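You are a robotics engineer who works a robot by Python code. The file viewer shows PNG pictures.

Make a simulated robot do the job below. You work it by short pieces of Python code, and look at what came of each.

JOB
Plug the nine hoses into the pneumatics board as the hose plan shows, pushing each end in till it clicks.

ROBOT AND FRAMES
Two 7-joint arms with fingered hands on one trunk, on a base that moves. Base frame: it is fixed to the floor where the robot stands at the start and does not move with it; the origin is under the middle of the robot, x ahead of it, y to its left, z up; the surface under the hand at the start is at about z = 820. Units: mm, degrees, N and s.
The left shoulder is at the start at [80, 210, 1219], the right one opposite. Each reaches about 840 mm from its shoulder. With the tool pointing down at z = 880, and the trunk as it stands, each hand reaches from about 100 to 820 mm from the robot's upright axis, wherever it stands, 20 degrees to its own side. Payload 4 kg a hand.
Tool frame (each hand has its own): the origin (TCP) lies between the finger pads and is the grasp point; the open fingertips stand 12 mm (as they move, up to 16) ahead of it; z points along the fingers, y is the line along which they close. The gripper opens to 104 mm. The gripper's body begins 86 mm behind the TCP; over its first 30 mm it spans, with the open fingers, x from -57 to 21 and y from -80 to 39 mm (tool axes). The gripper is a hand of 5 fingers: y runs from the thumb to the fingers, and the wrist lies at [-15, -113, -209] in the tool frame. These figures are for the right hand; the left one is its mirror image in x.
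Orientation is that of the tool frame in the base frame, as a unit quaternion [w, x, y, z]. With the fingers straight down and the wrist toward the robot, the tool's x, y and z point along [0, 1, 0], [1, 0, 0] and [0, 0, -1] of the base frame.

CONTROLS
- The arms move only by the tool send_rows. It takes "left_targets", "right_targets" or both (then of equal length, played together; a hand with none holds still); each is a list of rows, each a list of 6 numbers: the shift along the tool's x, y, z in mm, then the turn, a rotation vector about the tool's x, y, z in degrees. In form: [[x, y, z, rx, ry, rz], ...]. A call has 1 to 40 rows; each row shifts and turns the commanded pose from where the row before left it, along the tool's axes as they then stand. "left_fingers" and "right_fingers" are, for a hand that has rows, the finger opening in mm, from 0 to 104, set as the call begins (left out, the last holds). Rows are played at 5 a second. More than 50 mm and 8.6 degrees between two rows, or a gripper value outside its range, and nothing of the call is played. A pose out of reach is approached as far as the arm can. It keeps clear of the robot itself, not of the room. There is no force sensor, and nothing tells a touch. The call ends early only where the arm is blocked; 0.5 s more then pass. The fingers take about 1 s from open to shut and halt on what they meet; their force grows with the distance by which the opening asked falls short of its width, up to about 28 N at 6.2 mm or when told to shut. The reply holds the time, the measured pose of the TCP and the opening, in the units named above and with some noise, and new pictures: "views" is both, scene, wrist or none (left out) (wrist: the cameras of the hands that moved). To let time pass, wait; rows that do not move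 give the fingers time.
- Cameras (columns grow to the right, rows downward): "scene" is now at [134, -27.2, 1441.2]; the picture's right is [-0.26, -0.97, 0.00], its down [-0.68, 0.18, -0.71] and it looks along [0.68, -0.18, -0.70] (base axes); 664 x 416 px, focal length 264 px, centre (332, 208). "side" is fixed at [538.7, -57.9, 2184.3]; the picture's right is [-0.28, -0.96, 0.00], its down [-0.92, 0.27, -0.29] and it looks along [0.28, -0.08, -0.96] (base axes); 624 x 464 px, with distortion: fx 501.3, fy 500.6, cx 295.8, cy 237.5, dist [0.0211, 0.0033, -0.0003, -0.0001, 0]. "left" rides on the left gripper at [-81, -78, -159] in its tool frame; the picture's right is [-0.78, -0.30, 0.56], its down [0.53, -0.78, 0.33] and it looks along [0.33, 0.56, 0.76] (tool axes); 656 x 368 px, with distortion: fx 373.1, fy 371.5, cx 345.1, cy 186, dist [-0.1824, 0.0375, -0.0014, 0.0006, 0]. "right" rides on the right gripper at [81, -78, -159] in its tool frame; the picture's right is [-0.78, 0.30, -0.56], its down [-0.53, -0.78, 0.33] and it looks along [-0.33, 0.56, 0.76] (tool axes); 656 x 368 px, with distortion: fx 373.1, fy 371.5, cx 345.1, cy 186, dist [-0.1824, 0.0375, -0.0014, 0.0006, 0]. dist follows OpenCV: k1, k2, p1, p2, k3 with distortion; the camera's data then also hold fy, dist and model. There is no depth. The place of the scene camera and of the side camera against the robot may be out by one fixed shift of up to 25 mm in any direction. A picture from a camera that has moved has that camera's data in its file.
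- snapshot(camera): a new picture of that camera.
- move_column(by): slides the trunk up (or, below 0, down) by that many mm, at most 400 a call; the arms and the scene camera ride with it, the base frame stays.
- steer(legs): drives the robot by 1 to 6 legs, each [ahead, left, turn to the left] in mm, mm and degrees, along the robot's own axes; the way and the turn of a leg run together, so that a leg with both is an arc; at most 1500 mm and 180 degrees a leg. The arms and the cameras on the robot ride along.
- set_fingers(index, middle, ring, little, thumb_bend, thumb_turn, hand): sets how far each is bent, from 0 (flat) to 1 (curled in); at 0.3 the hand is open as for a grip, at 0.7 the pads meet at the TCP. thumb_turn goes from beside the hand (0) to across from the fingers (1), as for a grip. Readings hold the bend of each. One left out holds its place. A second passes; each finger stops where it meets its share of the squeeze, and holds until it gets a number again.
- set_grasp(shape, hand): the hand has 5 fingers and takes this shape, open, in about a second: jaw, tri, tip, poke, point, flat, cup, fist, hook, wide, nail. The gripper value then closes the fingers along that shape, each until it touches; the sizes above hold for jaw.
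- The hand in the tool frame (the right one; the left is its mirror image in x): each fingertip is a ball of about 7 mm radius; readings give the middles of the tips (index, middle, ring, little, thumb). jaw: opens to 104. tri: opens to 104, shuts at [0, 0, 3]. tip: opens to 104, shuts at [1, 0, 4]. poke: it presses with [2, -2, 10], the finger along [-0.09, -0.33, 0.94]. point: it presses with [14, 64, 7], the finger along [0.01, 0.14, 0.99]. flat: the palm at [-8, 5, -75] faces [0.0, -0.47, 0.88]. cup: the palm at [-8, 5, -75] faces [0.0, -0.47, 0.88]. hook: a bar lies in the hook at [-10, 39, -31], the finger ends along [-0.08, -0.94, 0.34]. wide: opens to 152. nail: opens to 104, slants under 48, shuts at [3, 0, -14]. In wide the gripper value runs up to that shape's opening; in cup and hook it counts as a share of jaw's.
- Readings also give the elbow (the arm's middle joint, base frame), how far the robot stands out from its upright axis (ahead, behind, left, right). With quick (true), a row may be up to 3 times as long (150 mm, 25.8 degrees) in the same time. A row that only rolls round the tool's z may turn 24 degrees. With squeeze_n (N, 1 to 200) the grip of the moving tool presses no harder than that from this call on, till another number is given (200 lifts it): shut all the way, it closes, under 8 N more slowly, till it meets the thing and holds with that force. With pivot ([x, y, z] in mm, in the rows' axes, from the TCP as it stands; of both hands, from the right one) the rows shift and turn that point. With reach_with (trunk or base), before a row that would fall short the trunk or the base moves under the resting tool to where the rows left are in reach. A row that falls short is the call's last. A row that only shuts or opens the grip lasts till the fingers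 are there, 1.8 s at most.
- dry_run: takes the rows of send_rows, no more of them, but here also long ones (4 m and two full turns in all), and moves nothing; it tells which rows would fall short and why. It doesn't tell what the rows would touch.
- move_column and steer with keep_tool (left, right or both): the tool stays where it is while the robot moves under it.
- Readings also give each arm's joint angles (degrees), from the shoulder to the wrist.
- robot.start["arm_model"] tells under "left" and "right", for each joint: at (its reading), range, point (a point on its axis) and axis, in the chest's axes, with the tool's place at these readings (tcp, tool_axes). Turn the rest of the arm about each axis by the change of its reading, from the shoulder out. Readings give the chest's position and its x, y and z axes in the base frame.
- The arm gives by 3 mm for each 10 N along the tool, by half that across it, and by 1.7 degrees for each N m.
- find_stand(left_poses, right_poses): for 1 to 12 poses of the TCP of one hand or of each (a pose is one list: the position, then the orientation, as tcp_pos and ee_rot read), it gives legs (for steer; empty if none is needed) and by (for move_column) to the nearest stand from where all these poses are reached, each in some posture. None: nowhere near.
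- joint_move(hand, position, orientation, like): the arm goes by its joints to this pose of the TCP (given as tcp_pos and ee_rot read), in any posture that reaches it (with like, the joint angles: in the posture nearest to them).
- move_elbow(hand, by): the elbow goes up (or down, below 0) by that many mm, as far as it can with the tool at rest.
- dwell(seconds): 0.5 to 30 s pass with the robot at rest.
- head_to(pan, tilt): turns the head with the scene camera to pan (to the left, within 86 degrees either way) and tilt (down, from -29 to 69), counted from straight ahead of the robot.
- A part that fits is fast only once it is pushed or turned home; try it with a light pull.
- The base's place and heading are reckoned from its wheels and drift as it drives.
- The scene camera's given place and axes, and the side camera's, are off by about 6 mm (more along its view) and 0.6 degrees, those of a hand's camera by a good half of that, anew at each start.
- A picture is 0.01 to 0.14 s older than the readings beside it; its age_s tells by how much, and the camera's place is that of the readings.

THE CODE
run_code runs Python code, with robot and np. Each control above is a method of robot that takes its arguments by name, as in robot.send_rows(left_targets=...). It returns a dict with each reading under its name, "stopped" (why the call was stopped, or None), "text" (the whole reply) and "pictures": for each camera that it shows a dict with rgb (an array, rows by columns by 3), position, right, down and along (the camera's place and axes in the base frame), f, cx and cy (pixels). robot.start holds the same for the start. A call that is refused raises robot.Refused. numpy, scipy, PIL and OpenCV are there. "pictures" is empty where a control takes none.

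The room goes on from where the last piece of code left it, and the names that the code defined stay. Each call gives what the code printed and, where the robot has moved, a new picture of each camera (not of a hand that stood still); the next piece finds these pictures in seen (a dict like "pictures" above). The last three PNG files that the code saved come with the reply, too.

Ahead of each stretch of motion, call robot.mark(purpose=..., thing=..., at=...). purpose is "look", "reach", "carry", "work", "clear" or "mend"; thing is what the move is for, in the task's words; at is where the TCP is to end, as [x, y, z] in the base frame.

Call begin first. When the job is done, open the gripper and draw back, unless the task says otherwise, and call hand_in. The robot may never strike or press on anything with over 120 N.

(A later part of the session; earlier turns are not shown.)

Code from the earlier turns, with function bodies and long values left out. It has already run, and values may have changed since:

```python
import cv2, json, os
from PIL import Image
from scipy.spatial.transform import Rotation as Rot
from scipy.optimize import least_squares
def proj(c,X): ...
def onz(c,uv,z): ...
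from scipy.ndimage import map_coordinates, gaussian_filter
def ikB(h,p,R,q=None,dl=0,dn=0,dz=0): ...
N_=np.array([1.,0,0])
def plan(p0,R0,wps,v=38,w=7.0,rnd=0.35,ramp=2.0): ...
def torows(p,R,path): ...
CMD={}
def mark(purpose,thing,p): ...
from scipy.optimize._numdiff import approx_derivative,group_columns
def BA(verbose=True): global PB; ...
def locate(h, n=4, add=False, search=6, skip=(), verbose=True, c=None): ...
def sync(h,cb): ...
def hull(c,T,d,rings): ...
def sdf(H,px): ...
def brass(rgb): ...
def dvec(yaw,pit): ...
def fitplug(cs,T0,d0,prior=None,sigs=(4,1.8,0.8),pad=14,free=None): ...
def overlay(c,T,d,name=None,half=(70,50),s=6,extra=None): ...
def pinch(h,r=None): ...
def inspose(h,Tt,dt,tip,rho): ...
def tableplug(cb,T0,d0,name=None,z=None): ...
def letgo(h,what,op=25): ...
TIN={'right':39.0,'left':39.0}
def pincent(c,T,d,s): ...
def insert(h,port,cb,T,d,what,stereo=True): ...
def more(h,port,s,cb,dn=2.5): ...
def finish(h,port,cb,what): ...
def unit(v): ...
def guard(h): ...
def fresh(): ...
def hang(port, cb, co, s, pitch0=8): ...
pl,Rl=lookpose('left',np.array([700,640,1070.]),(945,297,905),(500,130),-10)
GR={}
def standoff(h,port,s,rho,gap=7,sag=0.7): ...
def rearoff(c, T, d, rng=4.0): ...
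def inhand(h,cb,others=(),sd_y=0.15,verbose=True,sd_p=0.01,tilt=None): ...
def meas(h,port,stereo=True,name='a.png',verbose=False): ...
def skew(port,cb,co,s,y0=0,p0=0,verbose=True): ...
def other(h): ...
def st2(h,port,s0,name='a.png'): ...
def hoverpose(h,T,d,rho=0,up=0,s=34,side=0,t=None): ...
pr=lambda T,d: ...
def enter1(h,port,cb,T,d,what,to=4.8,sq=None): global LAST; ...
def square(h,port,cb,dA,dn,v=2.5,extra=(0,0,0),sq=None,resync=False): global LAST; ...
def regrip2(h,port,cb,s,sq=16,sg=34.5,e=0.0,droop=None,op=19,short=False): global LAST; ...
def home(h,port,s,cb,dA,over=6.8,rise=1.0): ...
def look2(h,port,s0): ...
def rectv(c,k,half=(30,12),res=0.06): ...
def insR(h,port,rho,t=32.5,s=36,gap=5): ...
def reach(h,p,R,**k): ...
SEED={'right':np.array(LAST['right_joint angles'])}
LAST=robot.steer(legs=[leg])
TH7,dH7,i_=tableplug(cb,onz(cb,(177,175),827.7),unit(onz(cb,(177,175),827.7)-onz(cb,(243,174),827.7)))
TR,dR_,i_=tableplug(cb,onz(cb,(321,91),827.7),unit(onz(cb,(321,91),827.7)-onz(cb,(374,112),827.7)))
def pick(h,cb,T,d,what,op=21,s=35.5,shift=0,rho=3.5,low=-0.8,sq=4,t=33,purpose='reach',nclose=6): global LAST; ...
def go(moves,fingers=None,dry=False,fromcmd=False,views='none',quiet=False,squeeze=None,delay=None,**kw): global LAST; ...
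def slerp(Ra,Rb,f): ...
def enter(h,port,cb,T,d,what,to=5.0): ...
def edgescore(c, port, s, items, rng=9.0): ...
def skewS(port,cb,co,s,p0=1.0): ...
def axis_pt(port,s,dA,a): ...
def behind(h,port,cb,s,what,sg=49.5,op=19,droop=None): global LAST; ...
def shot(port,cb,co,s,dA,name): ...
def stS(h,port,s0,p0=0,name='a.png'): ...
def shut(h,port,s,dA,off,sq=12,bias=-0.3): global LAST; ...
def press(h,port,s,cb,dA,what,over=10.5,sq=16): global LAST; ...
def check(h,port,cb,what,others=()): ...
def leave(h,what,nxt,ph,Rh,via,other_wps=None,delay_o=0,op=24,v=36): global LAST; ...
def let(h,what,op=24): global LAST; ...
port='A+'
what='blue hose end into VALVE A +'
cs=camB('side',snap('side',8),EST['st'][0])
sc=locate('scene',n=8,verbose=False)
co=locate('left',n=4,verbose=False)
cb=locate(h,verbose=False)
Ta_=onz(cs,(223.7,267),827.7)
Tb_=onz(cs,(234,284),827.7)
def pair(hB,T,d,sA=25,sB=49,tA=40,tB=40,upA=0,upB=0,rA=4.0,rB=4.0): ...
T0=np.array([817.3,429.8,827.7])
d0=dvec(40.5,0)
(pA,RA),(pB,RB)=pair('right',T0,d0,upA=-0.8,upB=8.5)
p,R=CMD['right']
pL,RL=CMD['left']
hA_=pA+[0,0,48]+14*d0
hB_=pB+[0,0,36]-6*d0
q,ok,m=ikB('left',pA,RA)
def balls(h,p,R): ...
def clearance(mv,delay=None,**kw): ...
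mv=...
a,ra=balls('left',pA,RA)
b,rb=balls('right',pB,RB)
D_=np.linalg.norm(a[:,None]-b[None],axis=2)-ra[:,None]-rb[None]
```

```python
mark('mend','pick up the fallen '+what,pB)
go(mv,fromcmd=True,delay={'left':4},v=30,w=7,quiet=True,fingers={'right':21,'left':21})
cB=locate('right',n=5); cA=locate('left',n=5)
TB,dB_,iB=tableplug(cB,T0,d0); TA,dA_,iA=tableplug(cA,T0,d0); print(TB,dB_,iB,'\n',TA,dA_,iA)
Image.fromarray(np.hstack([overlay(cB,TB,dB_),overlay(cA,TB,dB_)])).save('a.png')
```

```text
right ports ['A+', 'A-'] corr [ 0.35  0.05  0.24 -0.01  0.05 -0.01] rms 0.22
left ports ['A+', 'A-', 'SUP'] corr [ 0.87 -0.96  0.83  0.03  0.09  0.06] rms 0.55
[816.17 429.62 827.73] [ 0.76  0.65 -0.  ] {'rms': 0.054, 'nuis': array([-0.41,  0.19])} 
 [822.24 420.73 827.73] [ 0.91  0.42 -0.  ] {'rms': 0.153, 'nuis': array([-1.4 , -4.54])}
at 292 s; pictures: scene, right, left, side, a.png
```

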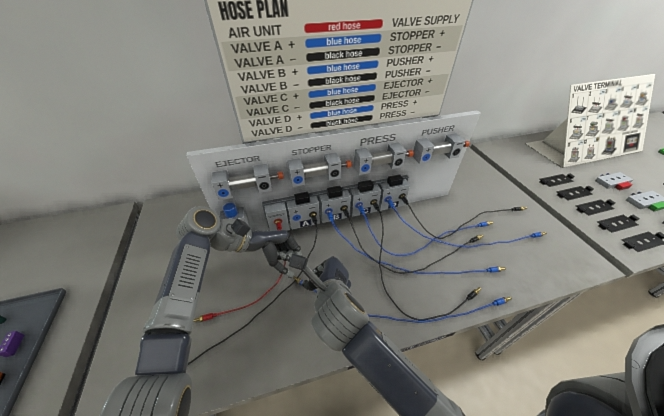

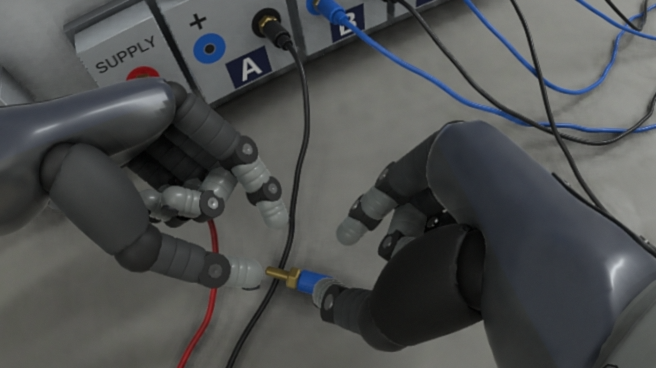

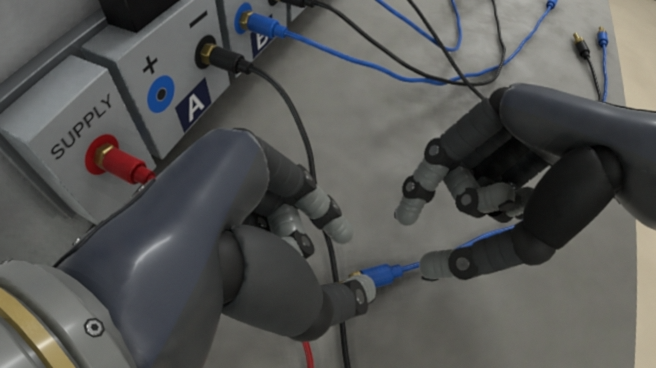

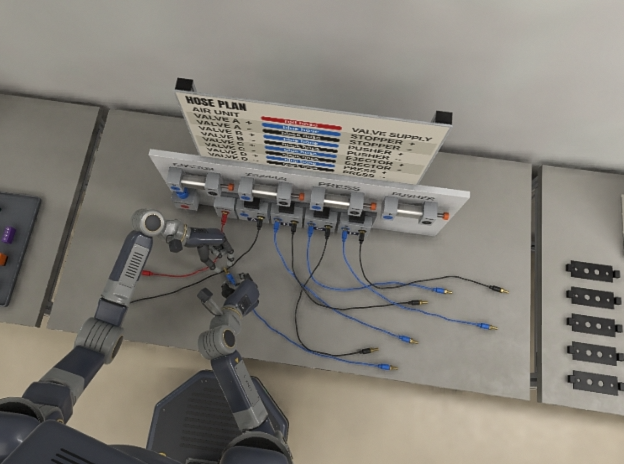

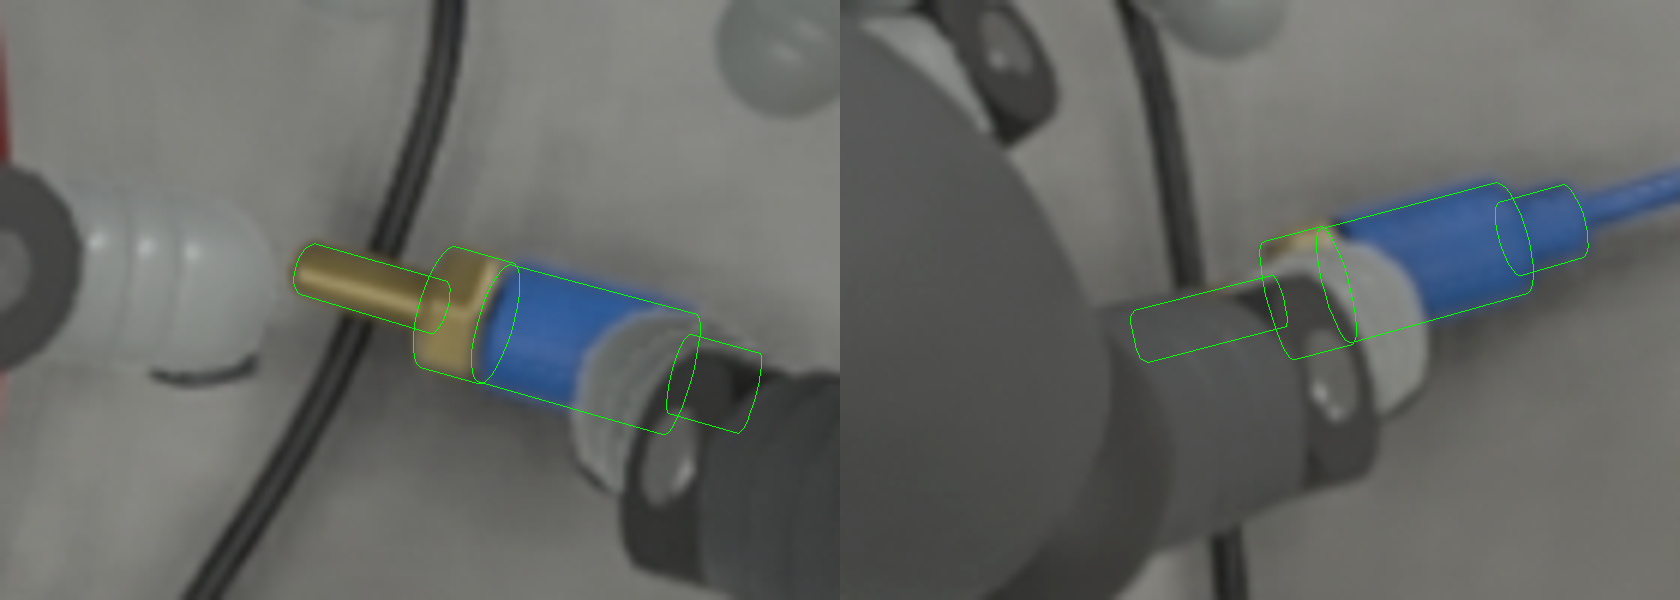

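```python
T,d=TB,dB_
def both_down(hB,cB,cA,T,d,what,sA=26,sB=50,upB=8.5,purpose='reach'):
    hA=other(hB); (pA,RA),(pB,RB)=pair(hB,T,d,sA=sA,sB=sB,upA=-0.5,upB=upB)
    sync(hB,cB); sync(hA,cA); mark(purpose,what,pB)
    mv={hA:[(pA+[0,0,16],RA),(pA,RA)],hB:[(pB+[0,0,14],RB),(pB,RB)]}
    go(mv,fromcmd=True,v=16,quiet=True)
    cB=locate(hB,n=4,verbose=False); cA=locate(hA,n=4,verbose=False)
    for nm,h_,c,s_ in (('A',hA,cA,sA),('B',hB,cB,sB)): print(nm,'pinch-axis',c['p']+c['R']@pinch(h_)[0]-(T-s_*d),'lag',c['p']-CMD[h_][0],list(c['obs']))
    Image.fromarray(np.hstack([overlay(cB,T-12*d*0,d,half=(80,50)),overlay(cA,T,d,half=(80,50))])).save('a.png')
    return cB,cA
cB,cA=both_down('right',cB,cA,T,d,what,purpose='mend')
```

```text
A pinch-axis [2.36 1.66 2.78] lag [2.46 1.84 2.54] ['A+', 'SUP']
B pinch-axis [-0.75  0.02  8.84] lag [-0.9  -0.04  0.41] ['A+', 'SUP']
at 294 s; pictures: scene, right, left, side, a.png
```

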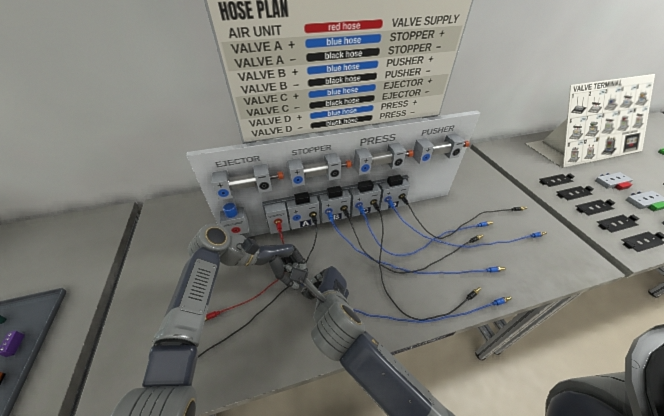

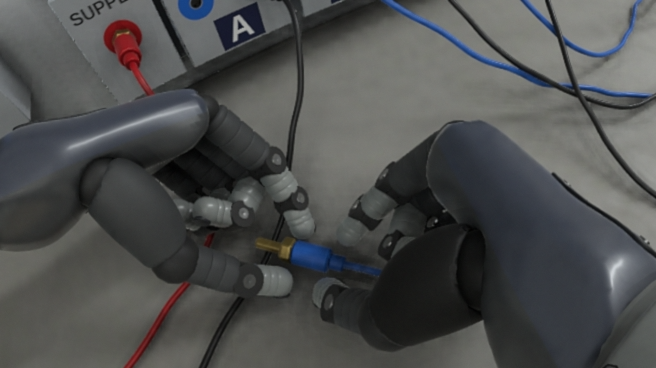

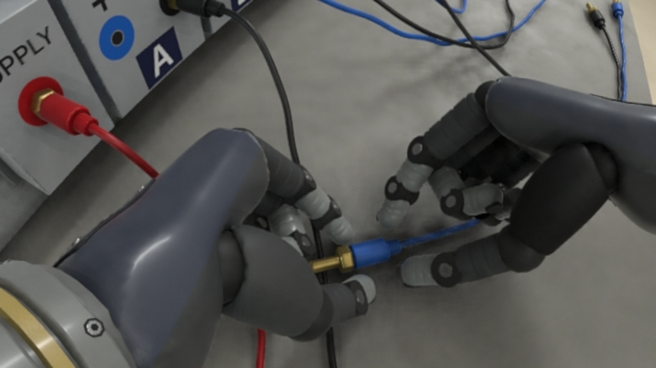

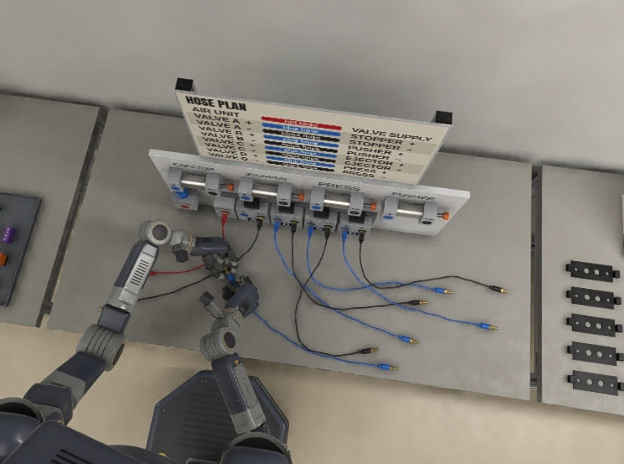

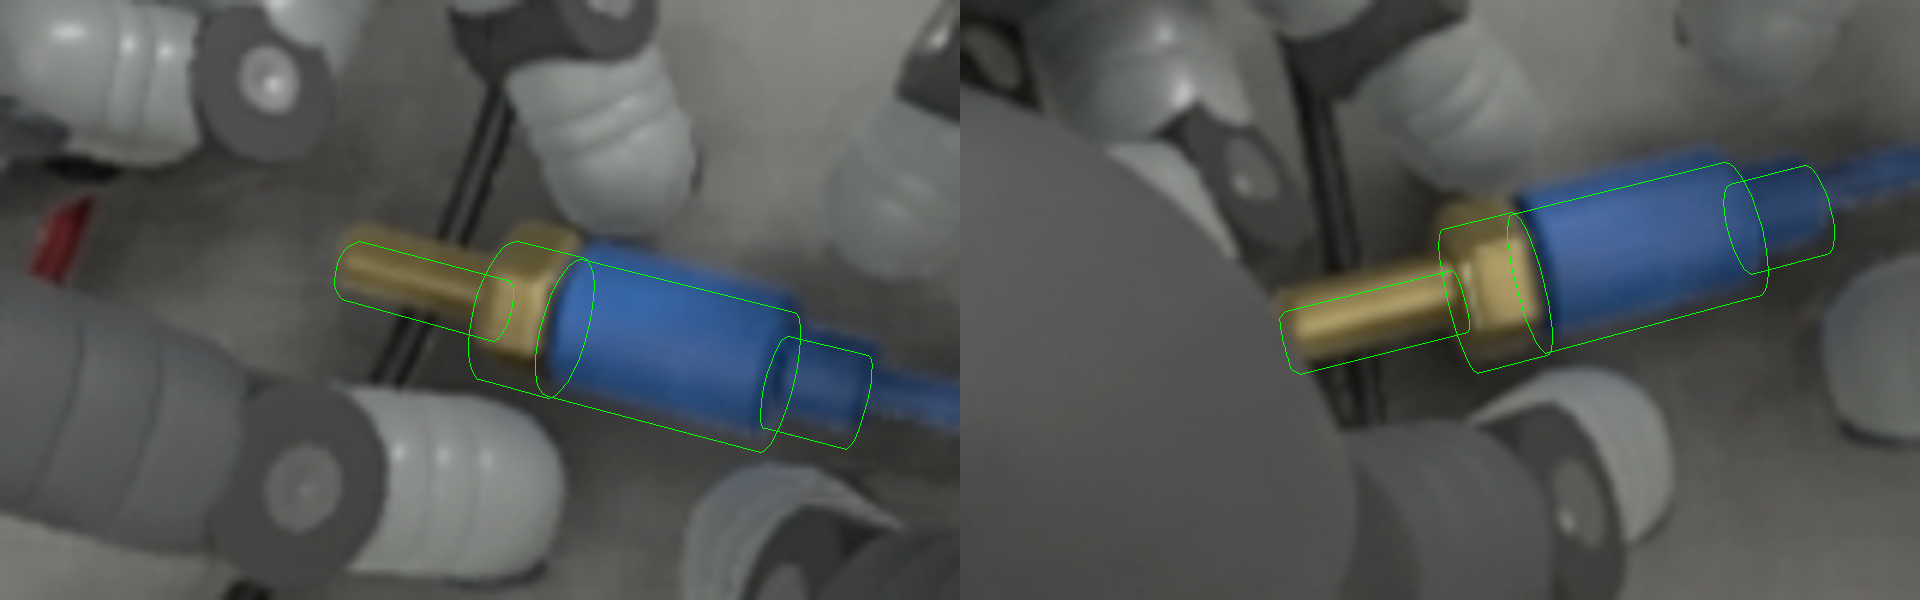

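```python
def fit2(cB,cA,T,d,table=False):
    pr=(lambda T,d:np.array([(T[2]-827.7)/0.3,d[2]/0.01])) if table else (lambda T_,d_:np.r_[(T_-T)/6,(d_-d)/0.15])
    return fitplug([cB,cA],T,d,pr,sigs=(3,1.5,0.8))
T,d,info=fit2(cB,cA,T,d,True); print(T,d,info)
def lift(hB,cB,cA,T,d,what,sA=25.5,up=9.0,sq=5):
    global LAST
    hA=other(hB); p,R=CMD[hA]; off=(T-sA*d-(cA['p']+cA['R']@pinch(hA)[0]))*[1,1,0]; lag=cA['p']-p
    q=p+off*(np.linalg.norm(off)>1.2); top=cA['p']+off*(np.linalg.norm(off)>1.2)+[0,0,up+0.6]
    path=[(q+[0,0,0.8],R)]+[(q,R)]*5+[(q+(top-q)*f,R) for f in (0.3,0.7,1.0)]
    mark('reach',what,top)
    LAST=robot.send_rows(views='none',squeeze_n=sq,**{hA+'_targets':torows(p,R,path),hA+'_fingers':0}); CMD[hA]=path[-1]
    cB=locate(hB,n=4,verbose=False); cA=locate(hA,n=4,verbose=False); print('A gap',round(pinch(hA)[2],1),'t',LAST['t'])
    T1,d1,info=fit2(cB,cA,T+[0,0,up],d); print(T1,d1,info)
    for nm,h_,c in (('A',hA,cA),('B',hB,cB)):
        M=c['p']+c['R']@pinch(h_)[0]; g=(T1-M)@d1; print(nm,'s %.1f'%g,'off',M-(T1-g*d1),'lag',c['p']-CMD[h_][0])
    Image.fromarray(np.hstack([overlay(cB,T1,d1,half=(80,50)),overlay(cA,T1,d1,half=(80,50))])).save('a.png')
    return cB,cA,T1,d1
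cB,cA,T,d=lift('right',cB,cA,T,d,what)
```

```text
[817.48 428.4  827.03] [ 0.76  0.65 -0.02] {'rms': 0.102, 'nuis': array([-0.44,  0.3 , -0.32,  0.23])}
A gap 24.1 t 295.8
[817.01 429.03 836.27] [ 0.75  0.66 -0.04] {'rms': 0.144, 'nuis': array([-1.72,  0.09, -1.5 , -0.17])}
A s 23.7 off [-0.72  0.91  1.51] lag [ 0.86  2.45 -0.52]
B s 49.9 off [-0.94  0.97 -1.85] lag [ 0.34 -0.13  0.18]
at 296 s; pictures: scene, left, side, a.png
```

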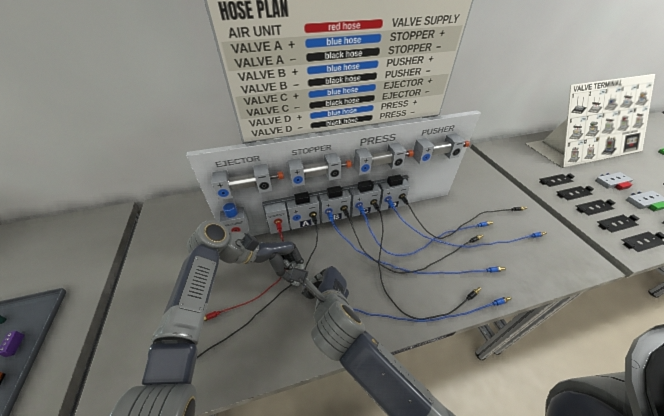

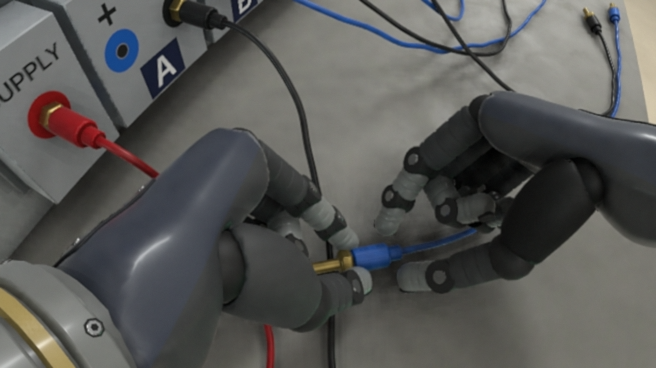

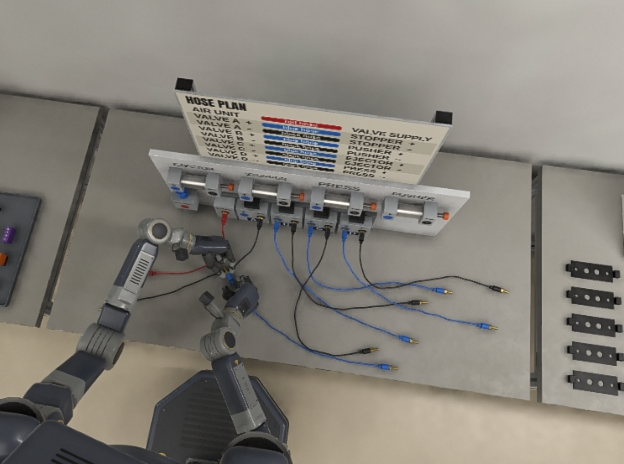

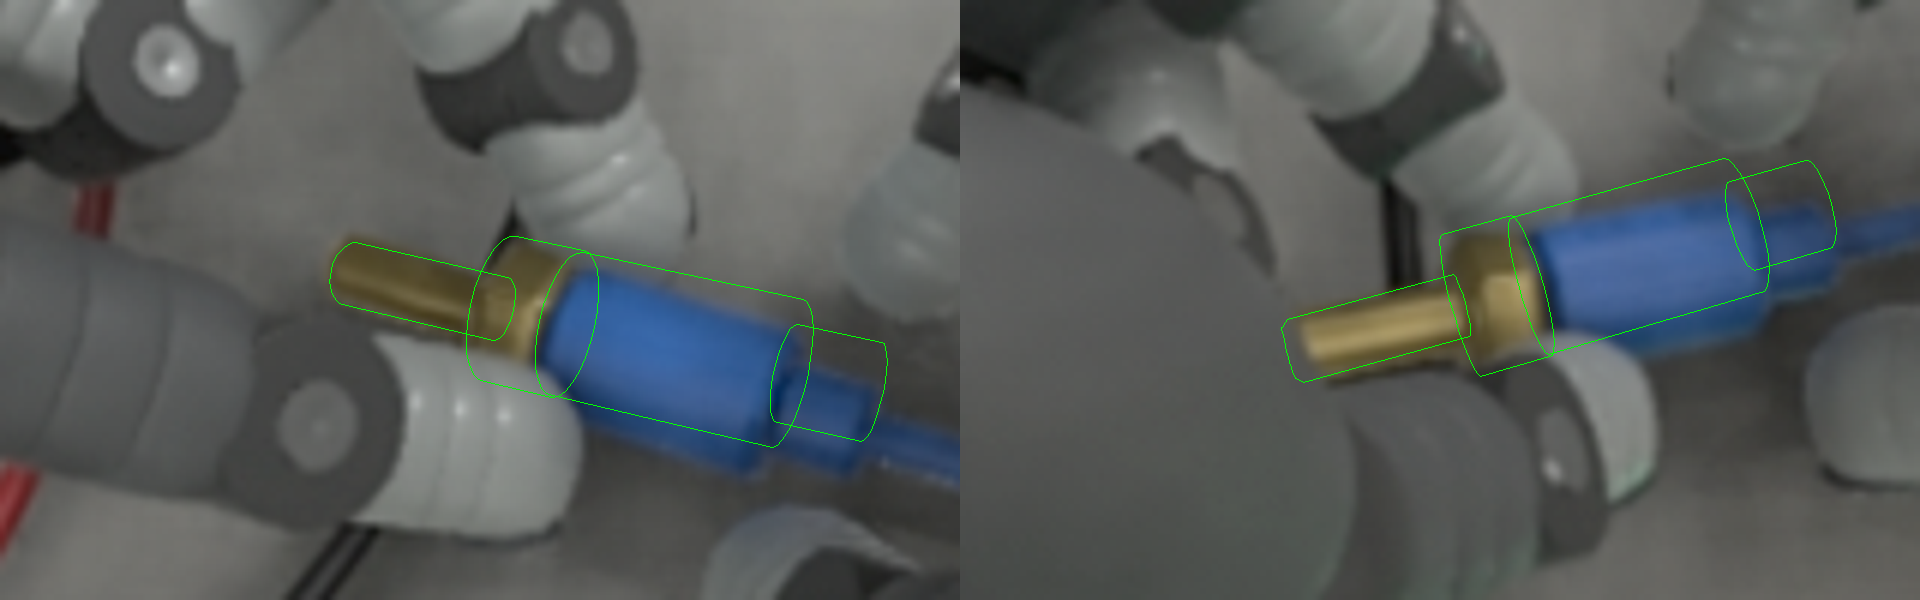

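```python
def plugness(rgb,col):
    f=rgb.astype(np.float32)
    if col=='b': return np.clip((f[...,2]-f[...,0]-12)/38,0,1)
    if col=='r': return np.clip((f[...,0]-f[...,1]-12)/45,0,1)
    g=f.mean(-1); return np.clip((88-g)/32,0,1)
def fitbody(cs,T0,d0,col,prior=None,sigs=(4,2,0.9),a0=30,a1=57,pin=True):
    x=np.r_[T0,np.degrees(np.arctan2(d0[1],d0[0])),np.degrees(np.arcsin(d0[2])),np.zeros(len(cs))]
    B=[plugness(c['rgb'],col) for c in cs]; Y=[brass(c['rgb']) for c in cs]
    def win(c,T,d,st_,b,sig):
        H=hull(c,T,d,st_); x0,y0=np.maximum(np.floor(H.min(0)),0).astype(int); x1,y1=np.minimum(np.ceil(H.max(0)),[b.shape[1]-1,b.shape[0]-1]).astype(int)
        U,V=np.meshgrid(np.arange(x0,x1+1),np.arange(y0,y1+1)); px=np.c_[U.ravel(),V.ravel()].astype(float); k=sdf(H,px)<0
        bb=cv2.GaussianBlur(b,(0,0),np.sqrt(sig**2-0.64)) if sig>0.95 else b
        return px[k],bb[y0:y1+1,x0:x1+1].ravel()[k]
    for sig in sigs:
        T,d=x[:3],dvec(*x[3:5]); w=1.5*sig*0.5+1.5
        db=[win(c,T,d,[(a0+2,6.5+w),(43,6.5+w),(a1-2,3+w)],b,sig) for c,b in zip(cs,B)]; dy=[win(c,T,d,[(-2.5,2.9+w),(12,2.9+w)],b,sig) for c,b in zip(cs,Y)]
        f=lambda v:1/(1+np.exp(np.clip(v*1.7/sig,-30,30)))
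        def res(x):
            T,d=x[:3],dvec(*x[3:5]); r=[]
            for i,c in enumerate(cs):
                px,b=db[i]; sd=np.minimum(np.minimum(sdf(hull(c,T,d,[(20,6.5),(43.6,6.5)]),px),sdf(hull(c,T,d,[(43,4.3),(51.2,4.3)]),px)),sdf(hull(c,T,d,[(50,2.0),(70,2.0)]),px))
                r.append((f(sd-x[5+i])-b)/0.3)
                if pin: px,b=dy[i]; r.append((f(sdf(hull(c,T,d,[(0.5,2.9),(20,2.9)]),px))-b)/0.45)
            r.append(x[5:]/(0.3 if sig<1 else 0.05))
            if prior: r.append(prior(T,d))
            return np.concatenate(r)
        s=least_squares(res,x,jac=lambda x:approx_derivative(res,x,method='2-point',abs_step=0.03),max_nfev=15,loss='soft_l1',f_scale=1.5); x=s.x
    return x[:3],dvec(*x[3:5]),dict(rms=round(float(np.sqrt(np.mean(s.fun**2))*0.3),3),nuis=x[5:].round(2))
def show2(hB,cB,cA,T1,d1,name='a.png'):
    for nm,h_,c in (('A',other(hB),cA),('B',hB,cB)):
        M=c['p']+c['R']@pinch(h_)[0]; g=(T1-M)@d1; print(nm,'s %.1f'%g,'off',M-(T1-g*d1),'lag',c['p']-CMD[h_][0],'gap %.1f'%pinch(h_)[2])
    Image.fromarray(np.hstack([overlay(c,T1,d1,half=(80,50)) for c in (cB,cA)])).save(name)
T1,d1,info=fitbody([cB,cA],T,d,'b'); print(T1,np.degrees(np.arctan2(d1[1],d1[0])),np.degrees(np.arcsin(d1[2])),info); show2('right',cB,cA,T1,d1)
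```

```text
[817.19 429.44 838.34] 38.44504181146668 3.9329332140512703 {'rms': 0.119, 'nuis': array([-0.16,  0.  ])}
A s 24.0 off [ 0.01 -0.23  1.99] lag [ 0.86  2.45 -0.52] gap 24.1
B s 50.3 off [ 0.7  -1.04  1.46] lag [ 0.34 -0.13  0.18] gap 35.7
at 296 s; pictures: a.png
```

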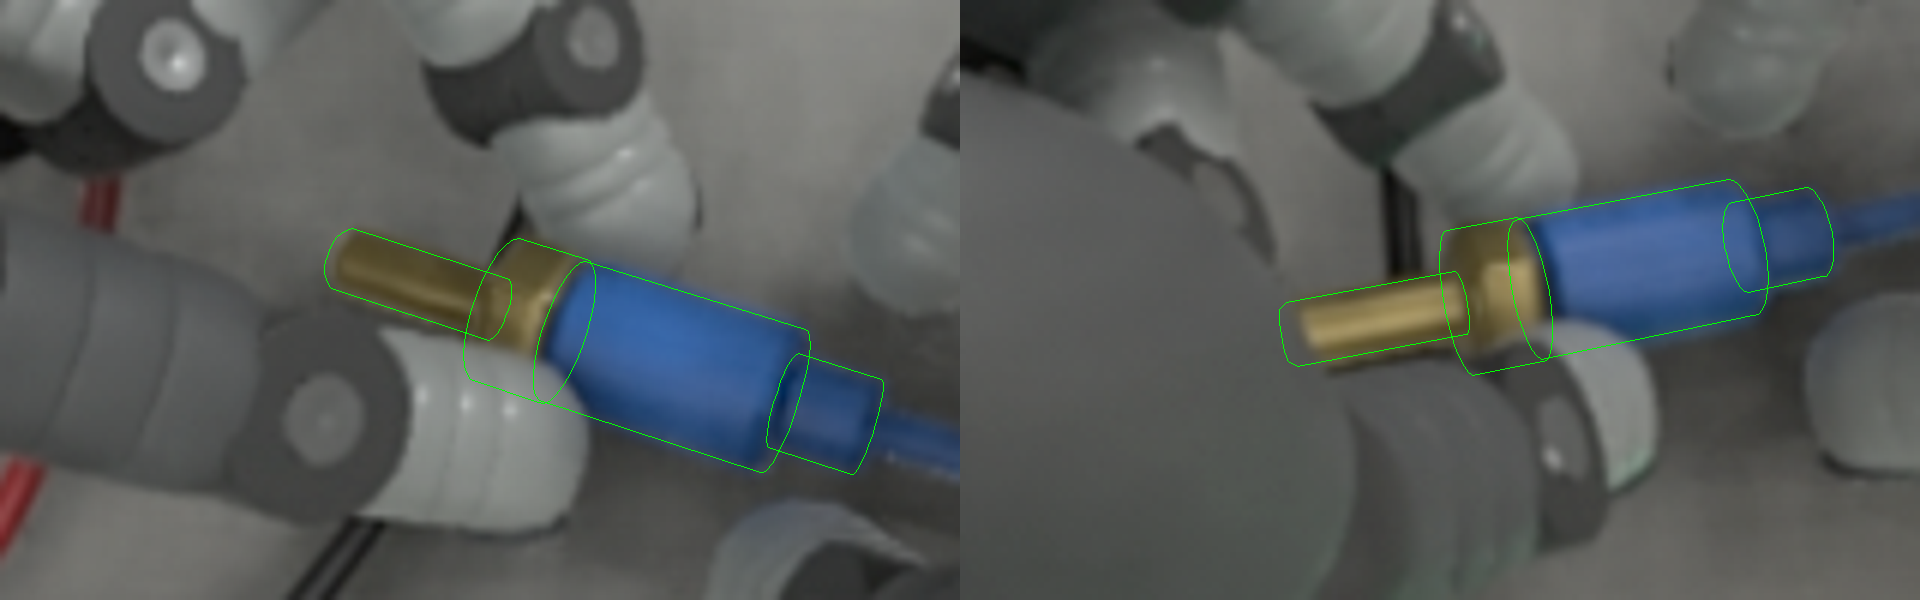

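```python
def take(hB,cB,cA,T,d,what,col,sB=49.8,dz=-0.9,sq=11):
    global LAST
    off=T-sB*d+[0,0,dz]-(cB['p']+cB['R']@pinch(hB)[0]); print('B move',off); p,R=CMD[hB]; q=p+off*(1+0.2/max(np.linalg.norm(off),1))
    LAST=robot.send_rows(views='none',squeeze_n=sq,**{hB+'_targets':torows(p,R,[(q,R)]*4),hB+'_fingers':0}); CMD[hB]=(q,R)
    cB=locate(hB,n=4,verbose=False); cA=locate(other(hB),n=4,verbose=False)
    T1,d1,info=fitbody([cB,cA],T,d,col,sigs=(2,0.9),a1=44); print(T1,np.degrees(np.arctan2(d1[1],d1[0])),np.degrees(np.arcsin(d1[2])),info,LAST['t']); show2(hB,cB,cA,T1,d1)
    return cB,cA,T1,d1
cB,cA,T,d=take('right',cB,cA,T1,d1,what,'b'); print(LAST['right_fingertips'],LAST['left_fingertips'])
```

```text
B move [-0.28  1.38 -2.32]
[818.6  429.19 835.42] 34.30287655758157 -3.101018958372682 {'rms': 0.093, 'nuis': array([0.46, 0.34])} 297.2
A s 24.7 off [0.06 0.1  1.94] lag [ 1.17  2.78 -0.37] gap 25.7
B s 50.6 off [ 0.43 -1.03 -4.05] lag [-0.05  0.01 -0.19] gap 21.0
[[1.1, 8.9, 3.8], [-8.1, -3.8, -51.5], [-25.3, -7.6, -60.5], [-36.0, -7.6, -66.8], [-0.5, -12.0, 3.0]] [[-1.1, 11.0, 5.3], [8.3, -3.2, -54.4], [25.2, -6.2, -60.8], [35.9, -7.1, -67.5], [0.5, -14.6, 3.1]]
at 297 s; pictures: scene, right, side, a.png
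```

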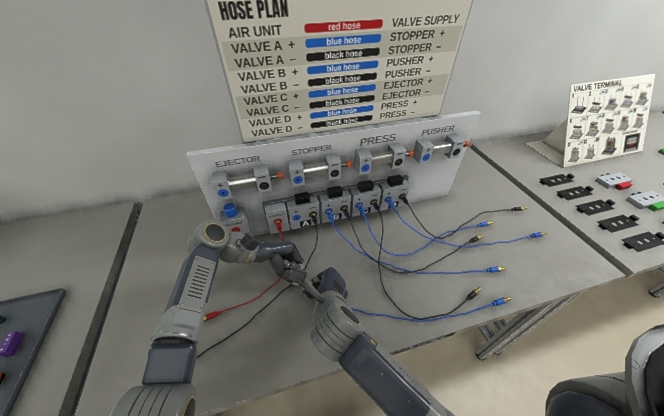

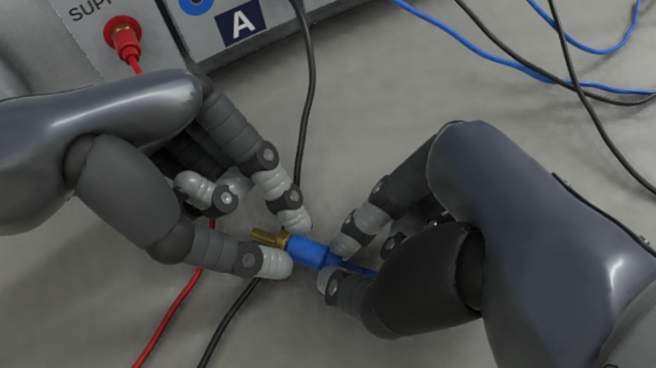

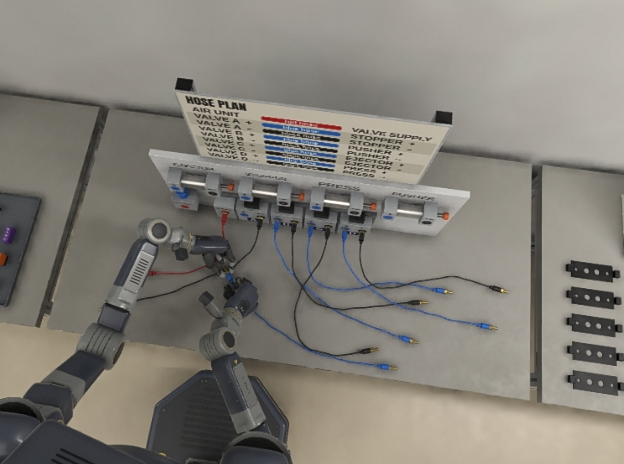

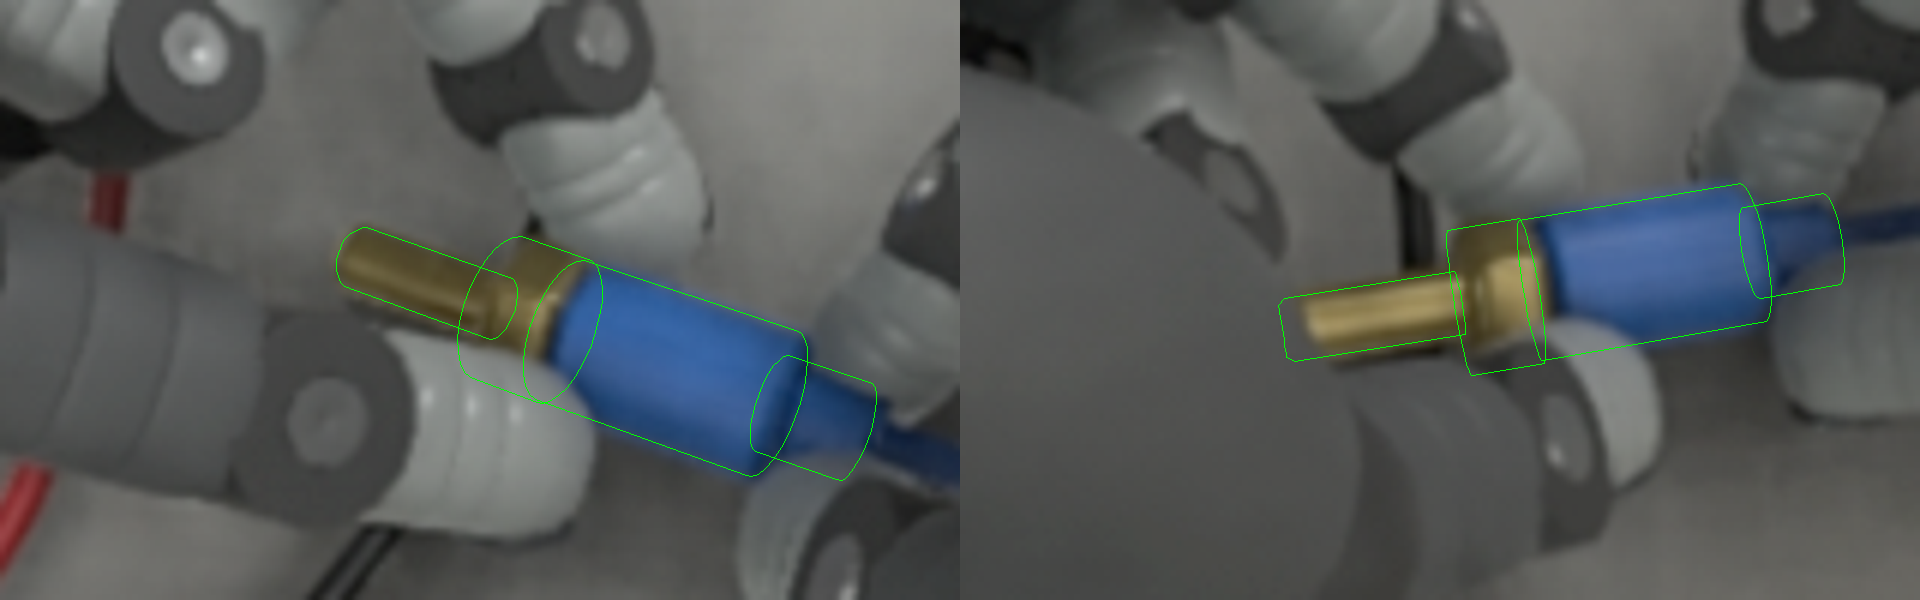

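```python
def edgeoff(c,T,d,items,ref,rng=4.0):
    os_=np.arange(-rng,rng+.001,0.05); tot=0; f=c['rgb'].astype(np.float32)
    for a,r,wt,dz in items:
        X=T-a*d+[0,0,dz]; e=np.cross(d,X-c['position']); e/=np.linalg.norm(e); ls=np.arange(-r-rng*1.6-2,r+rng*1.6+2.001,0.1); uv=proj(c,X+ls[:,None]*e)
        pr=np.stack([map_coordinates(f[...,j],[uv[:,1],uv[:,0]],order=1,mode='nearest') for j in range(3)],1)
        g=np.gradient(gaussian_filter(np.abs(pr[:,2]-pr[:,0])*1.5-pr[:,1]*0.7,2.5)); o=os_*(a-6)/(ref-6)
        tot=tot+wt*np.sqrt(np.clip(np.interp(o-r,ls,g),0.02,None)*np.clip(-np.interp(o+r,ls,g),0.02,None))
    e=np.cross(d,T-ref*d-c['position']); e/=np.linalg.norm(e); i=tot.argmax()
    return os_[i],e,float(tot[i])
def inhandS(h,cb,co=None,init=None,verbose=True):
    if pinch(h)[2]<15: raise RuntimeError('pinch gap %.1f: plug lost?'%pinch(h)[2])
    m,a,w=pinch(h); R,p=cb['R'],cb['p']; A=R@a; M=p+R@m; sg=1 if h=='right' else -1
    if init is None: tl=np.radians(TIN[h]); d0=R@np.array([sg*np.cos(tl),0,np.sin(tl)]); T0=M+49.5*d0
    else: T0,d0=p+R@init[0],R@init[1]
    U=-sg*np.cross(d0,R[:,1])
    T,d,info=fitplug([cb],T0,d0,lambda T,d:np.array([((T-49*d-M)@A-0.3)/0.6,d@A/0.1,(T-49*d-M)@U/0.5,(d-d0)@U/0.02]),sigs=(6,3,1.5,0.8),pad=22)
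    if info['rms']>0.17 or min(info['nuis'])<-2: overlay(cb,T,d,'a.png'); raise RuntimeError('plug not seen in hand')
    for it in range(2 if co is not None else 1):
        pts=[]; o,e,q=edgeoff(cb,T,d,[(a_,6.5,1,0) for a_ in (27,30,33,36,39)],33,3); qs=[round(q,1)]
        if q>3: pts.append((33,T-33*d+o*e,e,0.03))
        if co is not None:
            for s in (5,8,11):
                o,e,q=pincent(co,T,d,s)
                if q>0.12: pts.append((s,T-s*d+o*e,e,0.08))
            o,e,q=edgeoff(co,T,d,[(26,6.5,1,0),(29,6.5,1,0),(32,6.5,1,0)],29,3.5 if it==0 else 1.5); qs.append(round(q,1))
            if q>1.5: pts.append((29,T-29*d+o*e,e,0.12))
            o,e,q=edgeoff(co,T,d,[(57,2,1,-0.1),(59,2,1,-0.2),(61,2,1,-0.35),(63,2,1,-0.5)],60,5 if it==0 else 2); qs.append(round(q,1))
            if q>1.5: pts.append((60,T-60*d+o*e,e,0.2))
        two=co is not None
        pri=lambda T,d:np.array([((T-49*d-M)@A-0.3)/0.8,(T-49*d-M)@U/(2 if two else 0.5),(d-d0)@U/(0.2 if two else 0.03)]+[(T-s*d-X)@e/sd for s,X,e,sd in pts])
        T,d,info=fitplug([cb],T,d,pri,sigs=(1.5,0.8))
    Tt,dt=R.T@(T-p),R.T@d; GR[h]=(Tt.copy(),dt.copy()); g=(T-M)@d
    if verbose: print('  inhand tip',Tt,'tilt',round(np.degrees(np.arctan2(dt[2],sg*dt[0])),1),'yaw',round(np.degrees(np.arcsin(dt[1])),1),'s',round(g,1),'e',round(sg*(T-M)@np.cross(d,A),2),'y',round((T-g*d-M)@A,2),'w',round(w,1),[round(float((T-s*d-X)@e),1) for s,X,e,sd in pts],qs,info)
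    return T,d
def a_off(hB,d,what):
    global LAST
    hA=other(hB); p,R=CMD[hA]; dh=unit(d*[1,1,0]); mark('clear',what,p+22*dh+[0,0,36])
    path=[(p,R),(p+1*dh+[0,0,1],R),(p+6*dh+[0,0,10],R),(p+14*dh+[0,0,24],R),(p+22*dh+[0,0,36],R)]
    LAST=robot.send_rows(views='none',**{hA+'_targets':torows(p,R,path),hA+'_fingers':21}); CMD[hA]=path[-1]
a_off('right',d,what); TIN['right']=38
cb=locate('right',n=5); T,d=inhandS('right',cb); cA=locate('left',n=5); print(T,d)
Image.fromarray(np.hstack([overlay(c,T,d,half=(80,50)) for c in (cb,cA)])).save('a.png')
```

```text
right no ports
  inhand tip [38.66 -4.9  35.21] tilt 40.3 yaw -3.5 s 49.1 e -0.14 y 0.36 w 19.1 [-0.0] [35.2] {'rms': 0.078, 'nuis': array([-0.07, -0.08])}
left ports ['A+', 'A-', 'B+', 'SUP'] corr [ 0.22  0.36  0.44 -0.    0.02 -0.07] rms 0.32
[812.66 435.63 834.38] [0.72 0.69 0.01]
at 299 s; pictures: scene, left, side, a.png
```

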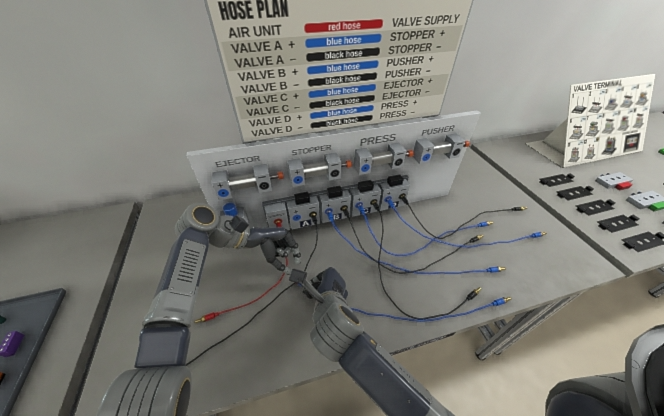

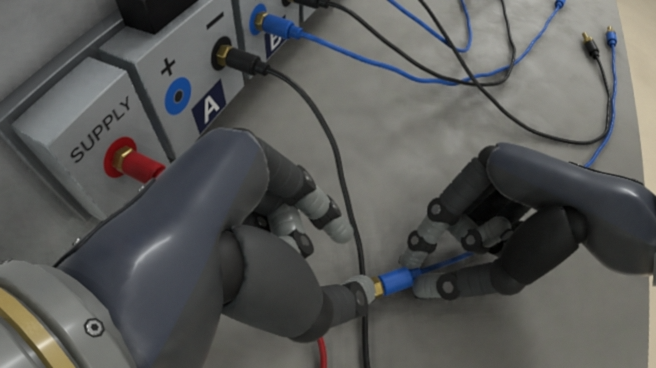

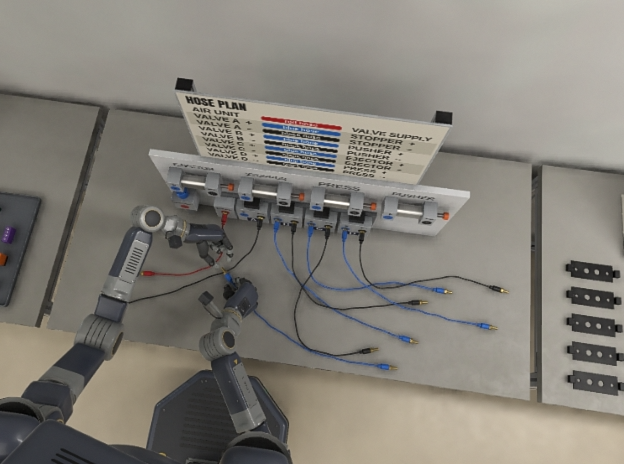

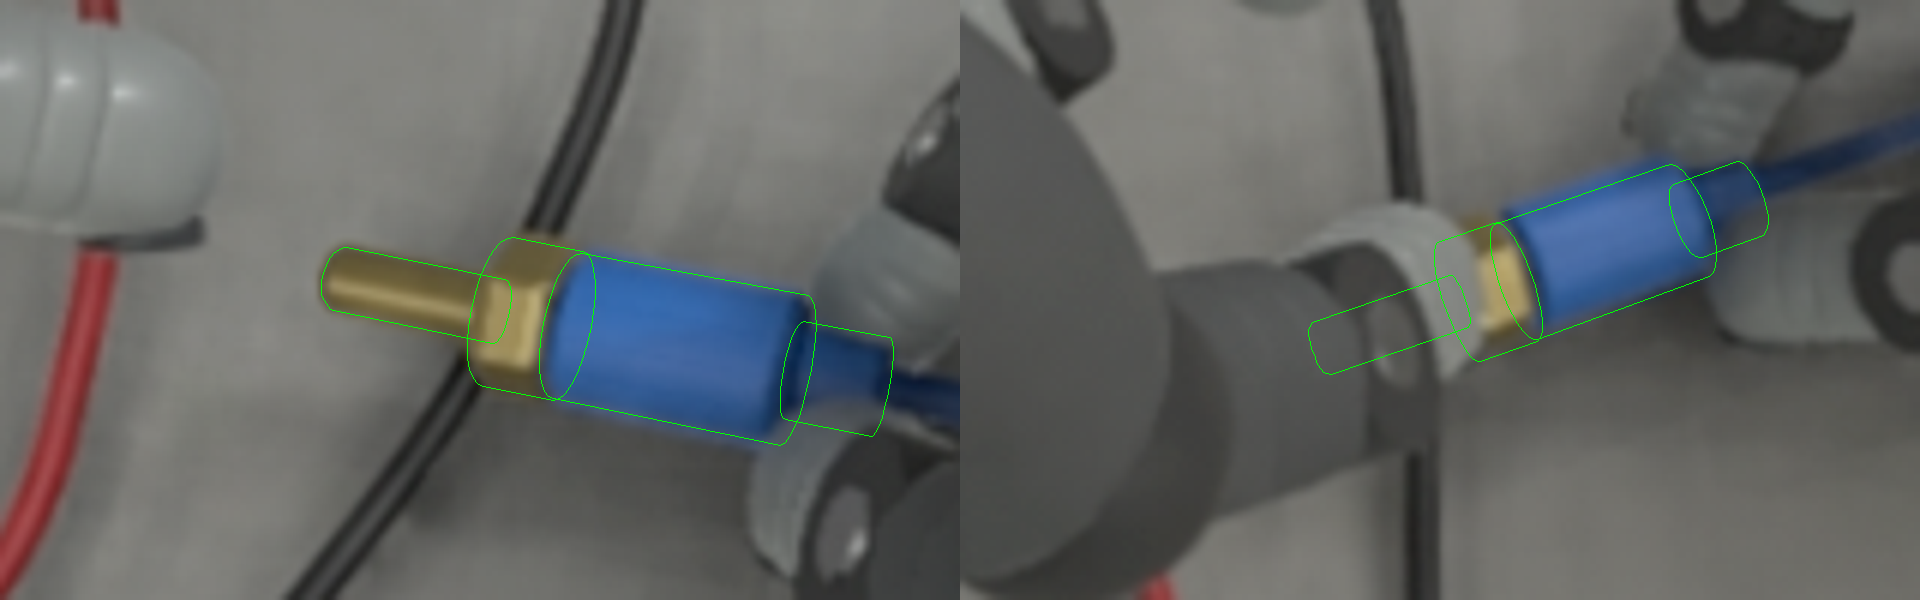

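```python
def standoffS(h,port,rho=8,gap=7):
    Tt,dt=GR[h]; return inspose(h,Tt,dt,PB[port]-gap*N_,rho)
def measS(h,port,name='a.png'):
    cb=locate(h,n=5,verbose=False); co=locate(other(h),n=8,verbose=False)
    T,d=inhandS(h,cb,co,init=GR[h]); print('stereo',T-PB[port],np.degrees(d[1:]).round(1),list(cb['obs']),'t',LAST['t'])
    Image.fromarray(np.hstack([overlay(cb,T,d,half=(80,50),extra=[PB[port]]),overlay(co,T,d,half=(42,25),s=12,extra=[PB[port]])])).save(name)
    return cb,T,d
h='right'; ps,Rs=standoffS(h,port,8,7); p,R=CMD[h]; pL,RL=CMD['left']
mv={h:[(p+[0,0,26],R),(np.array([820,392,905.]),slerp(R,Rs,0.7)),(ps+[-25,0,5],Rs),(ps+[-10,0,0.5],Rs),(ps,Rs)],'left':[(pL+[8,45,48],slerp(RL,Rl,0.3)),(pl,Rl)]}
clearance(mv,{h:2},v=28,w=7,ramp=2.5); tx=go(mv,fromcmd=True,dry=True,delay={h:2},v=28,w=7,ramp=2.5); print(tx[:60])
```

```text
rows 13 hand gap [41, 45, 54, 67, 80, 90, 100, 113, 117, 100, 87, 81, 81, 83] 
  board gap [34, 38, 40, 42, 43, 43, 43, 44, 45, 46, 47, 47, 47, 46]
every row is in reach
left fingertips at the last pose, as n
at 299 s; pictures: scene, side
```

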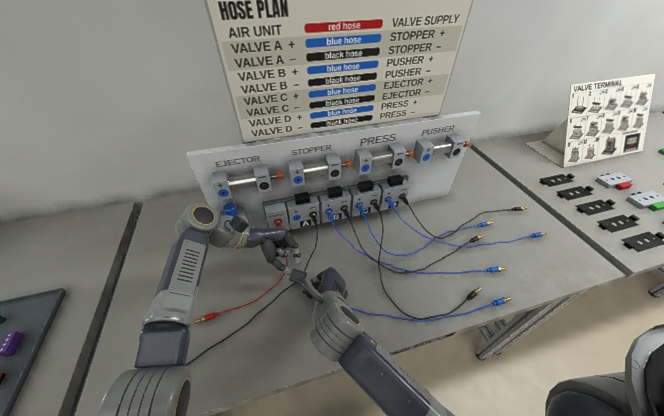

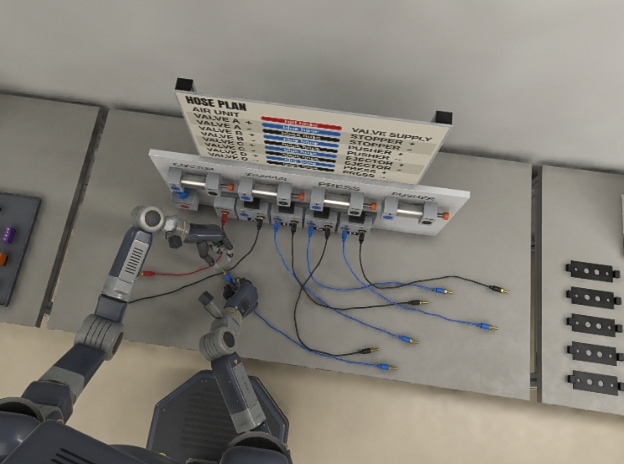

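```python
mark('carry',what,ps); go(mv,fromcmd=True,delay={h:2},v=28,w=7,ramp=2.5,quiet=True)
cb,T,d=measS(h,port)
```

```text
inhand tip [39.09 -6.8  34.16] tilt 38.4 yaw -5.7 s 48.9 e 0.36 y 0.39 w 19.1 [0.0, 0.1, 0.0, -0.0, -0.1, -0.4] [40.6, 9.8, 8.2] {'rms': 0.081, 'nuis': array([ 0. , -0.2])}
stereo [-8.86  1.09  1.82] [2.1 2.3] ['S+', 'A+', 'A-', 'B+', 'B-', 'C+', 'SUP'] t 302.9
at 303 s; pictures: scene, right, left, side, a.png
```

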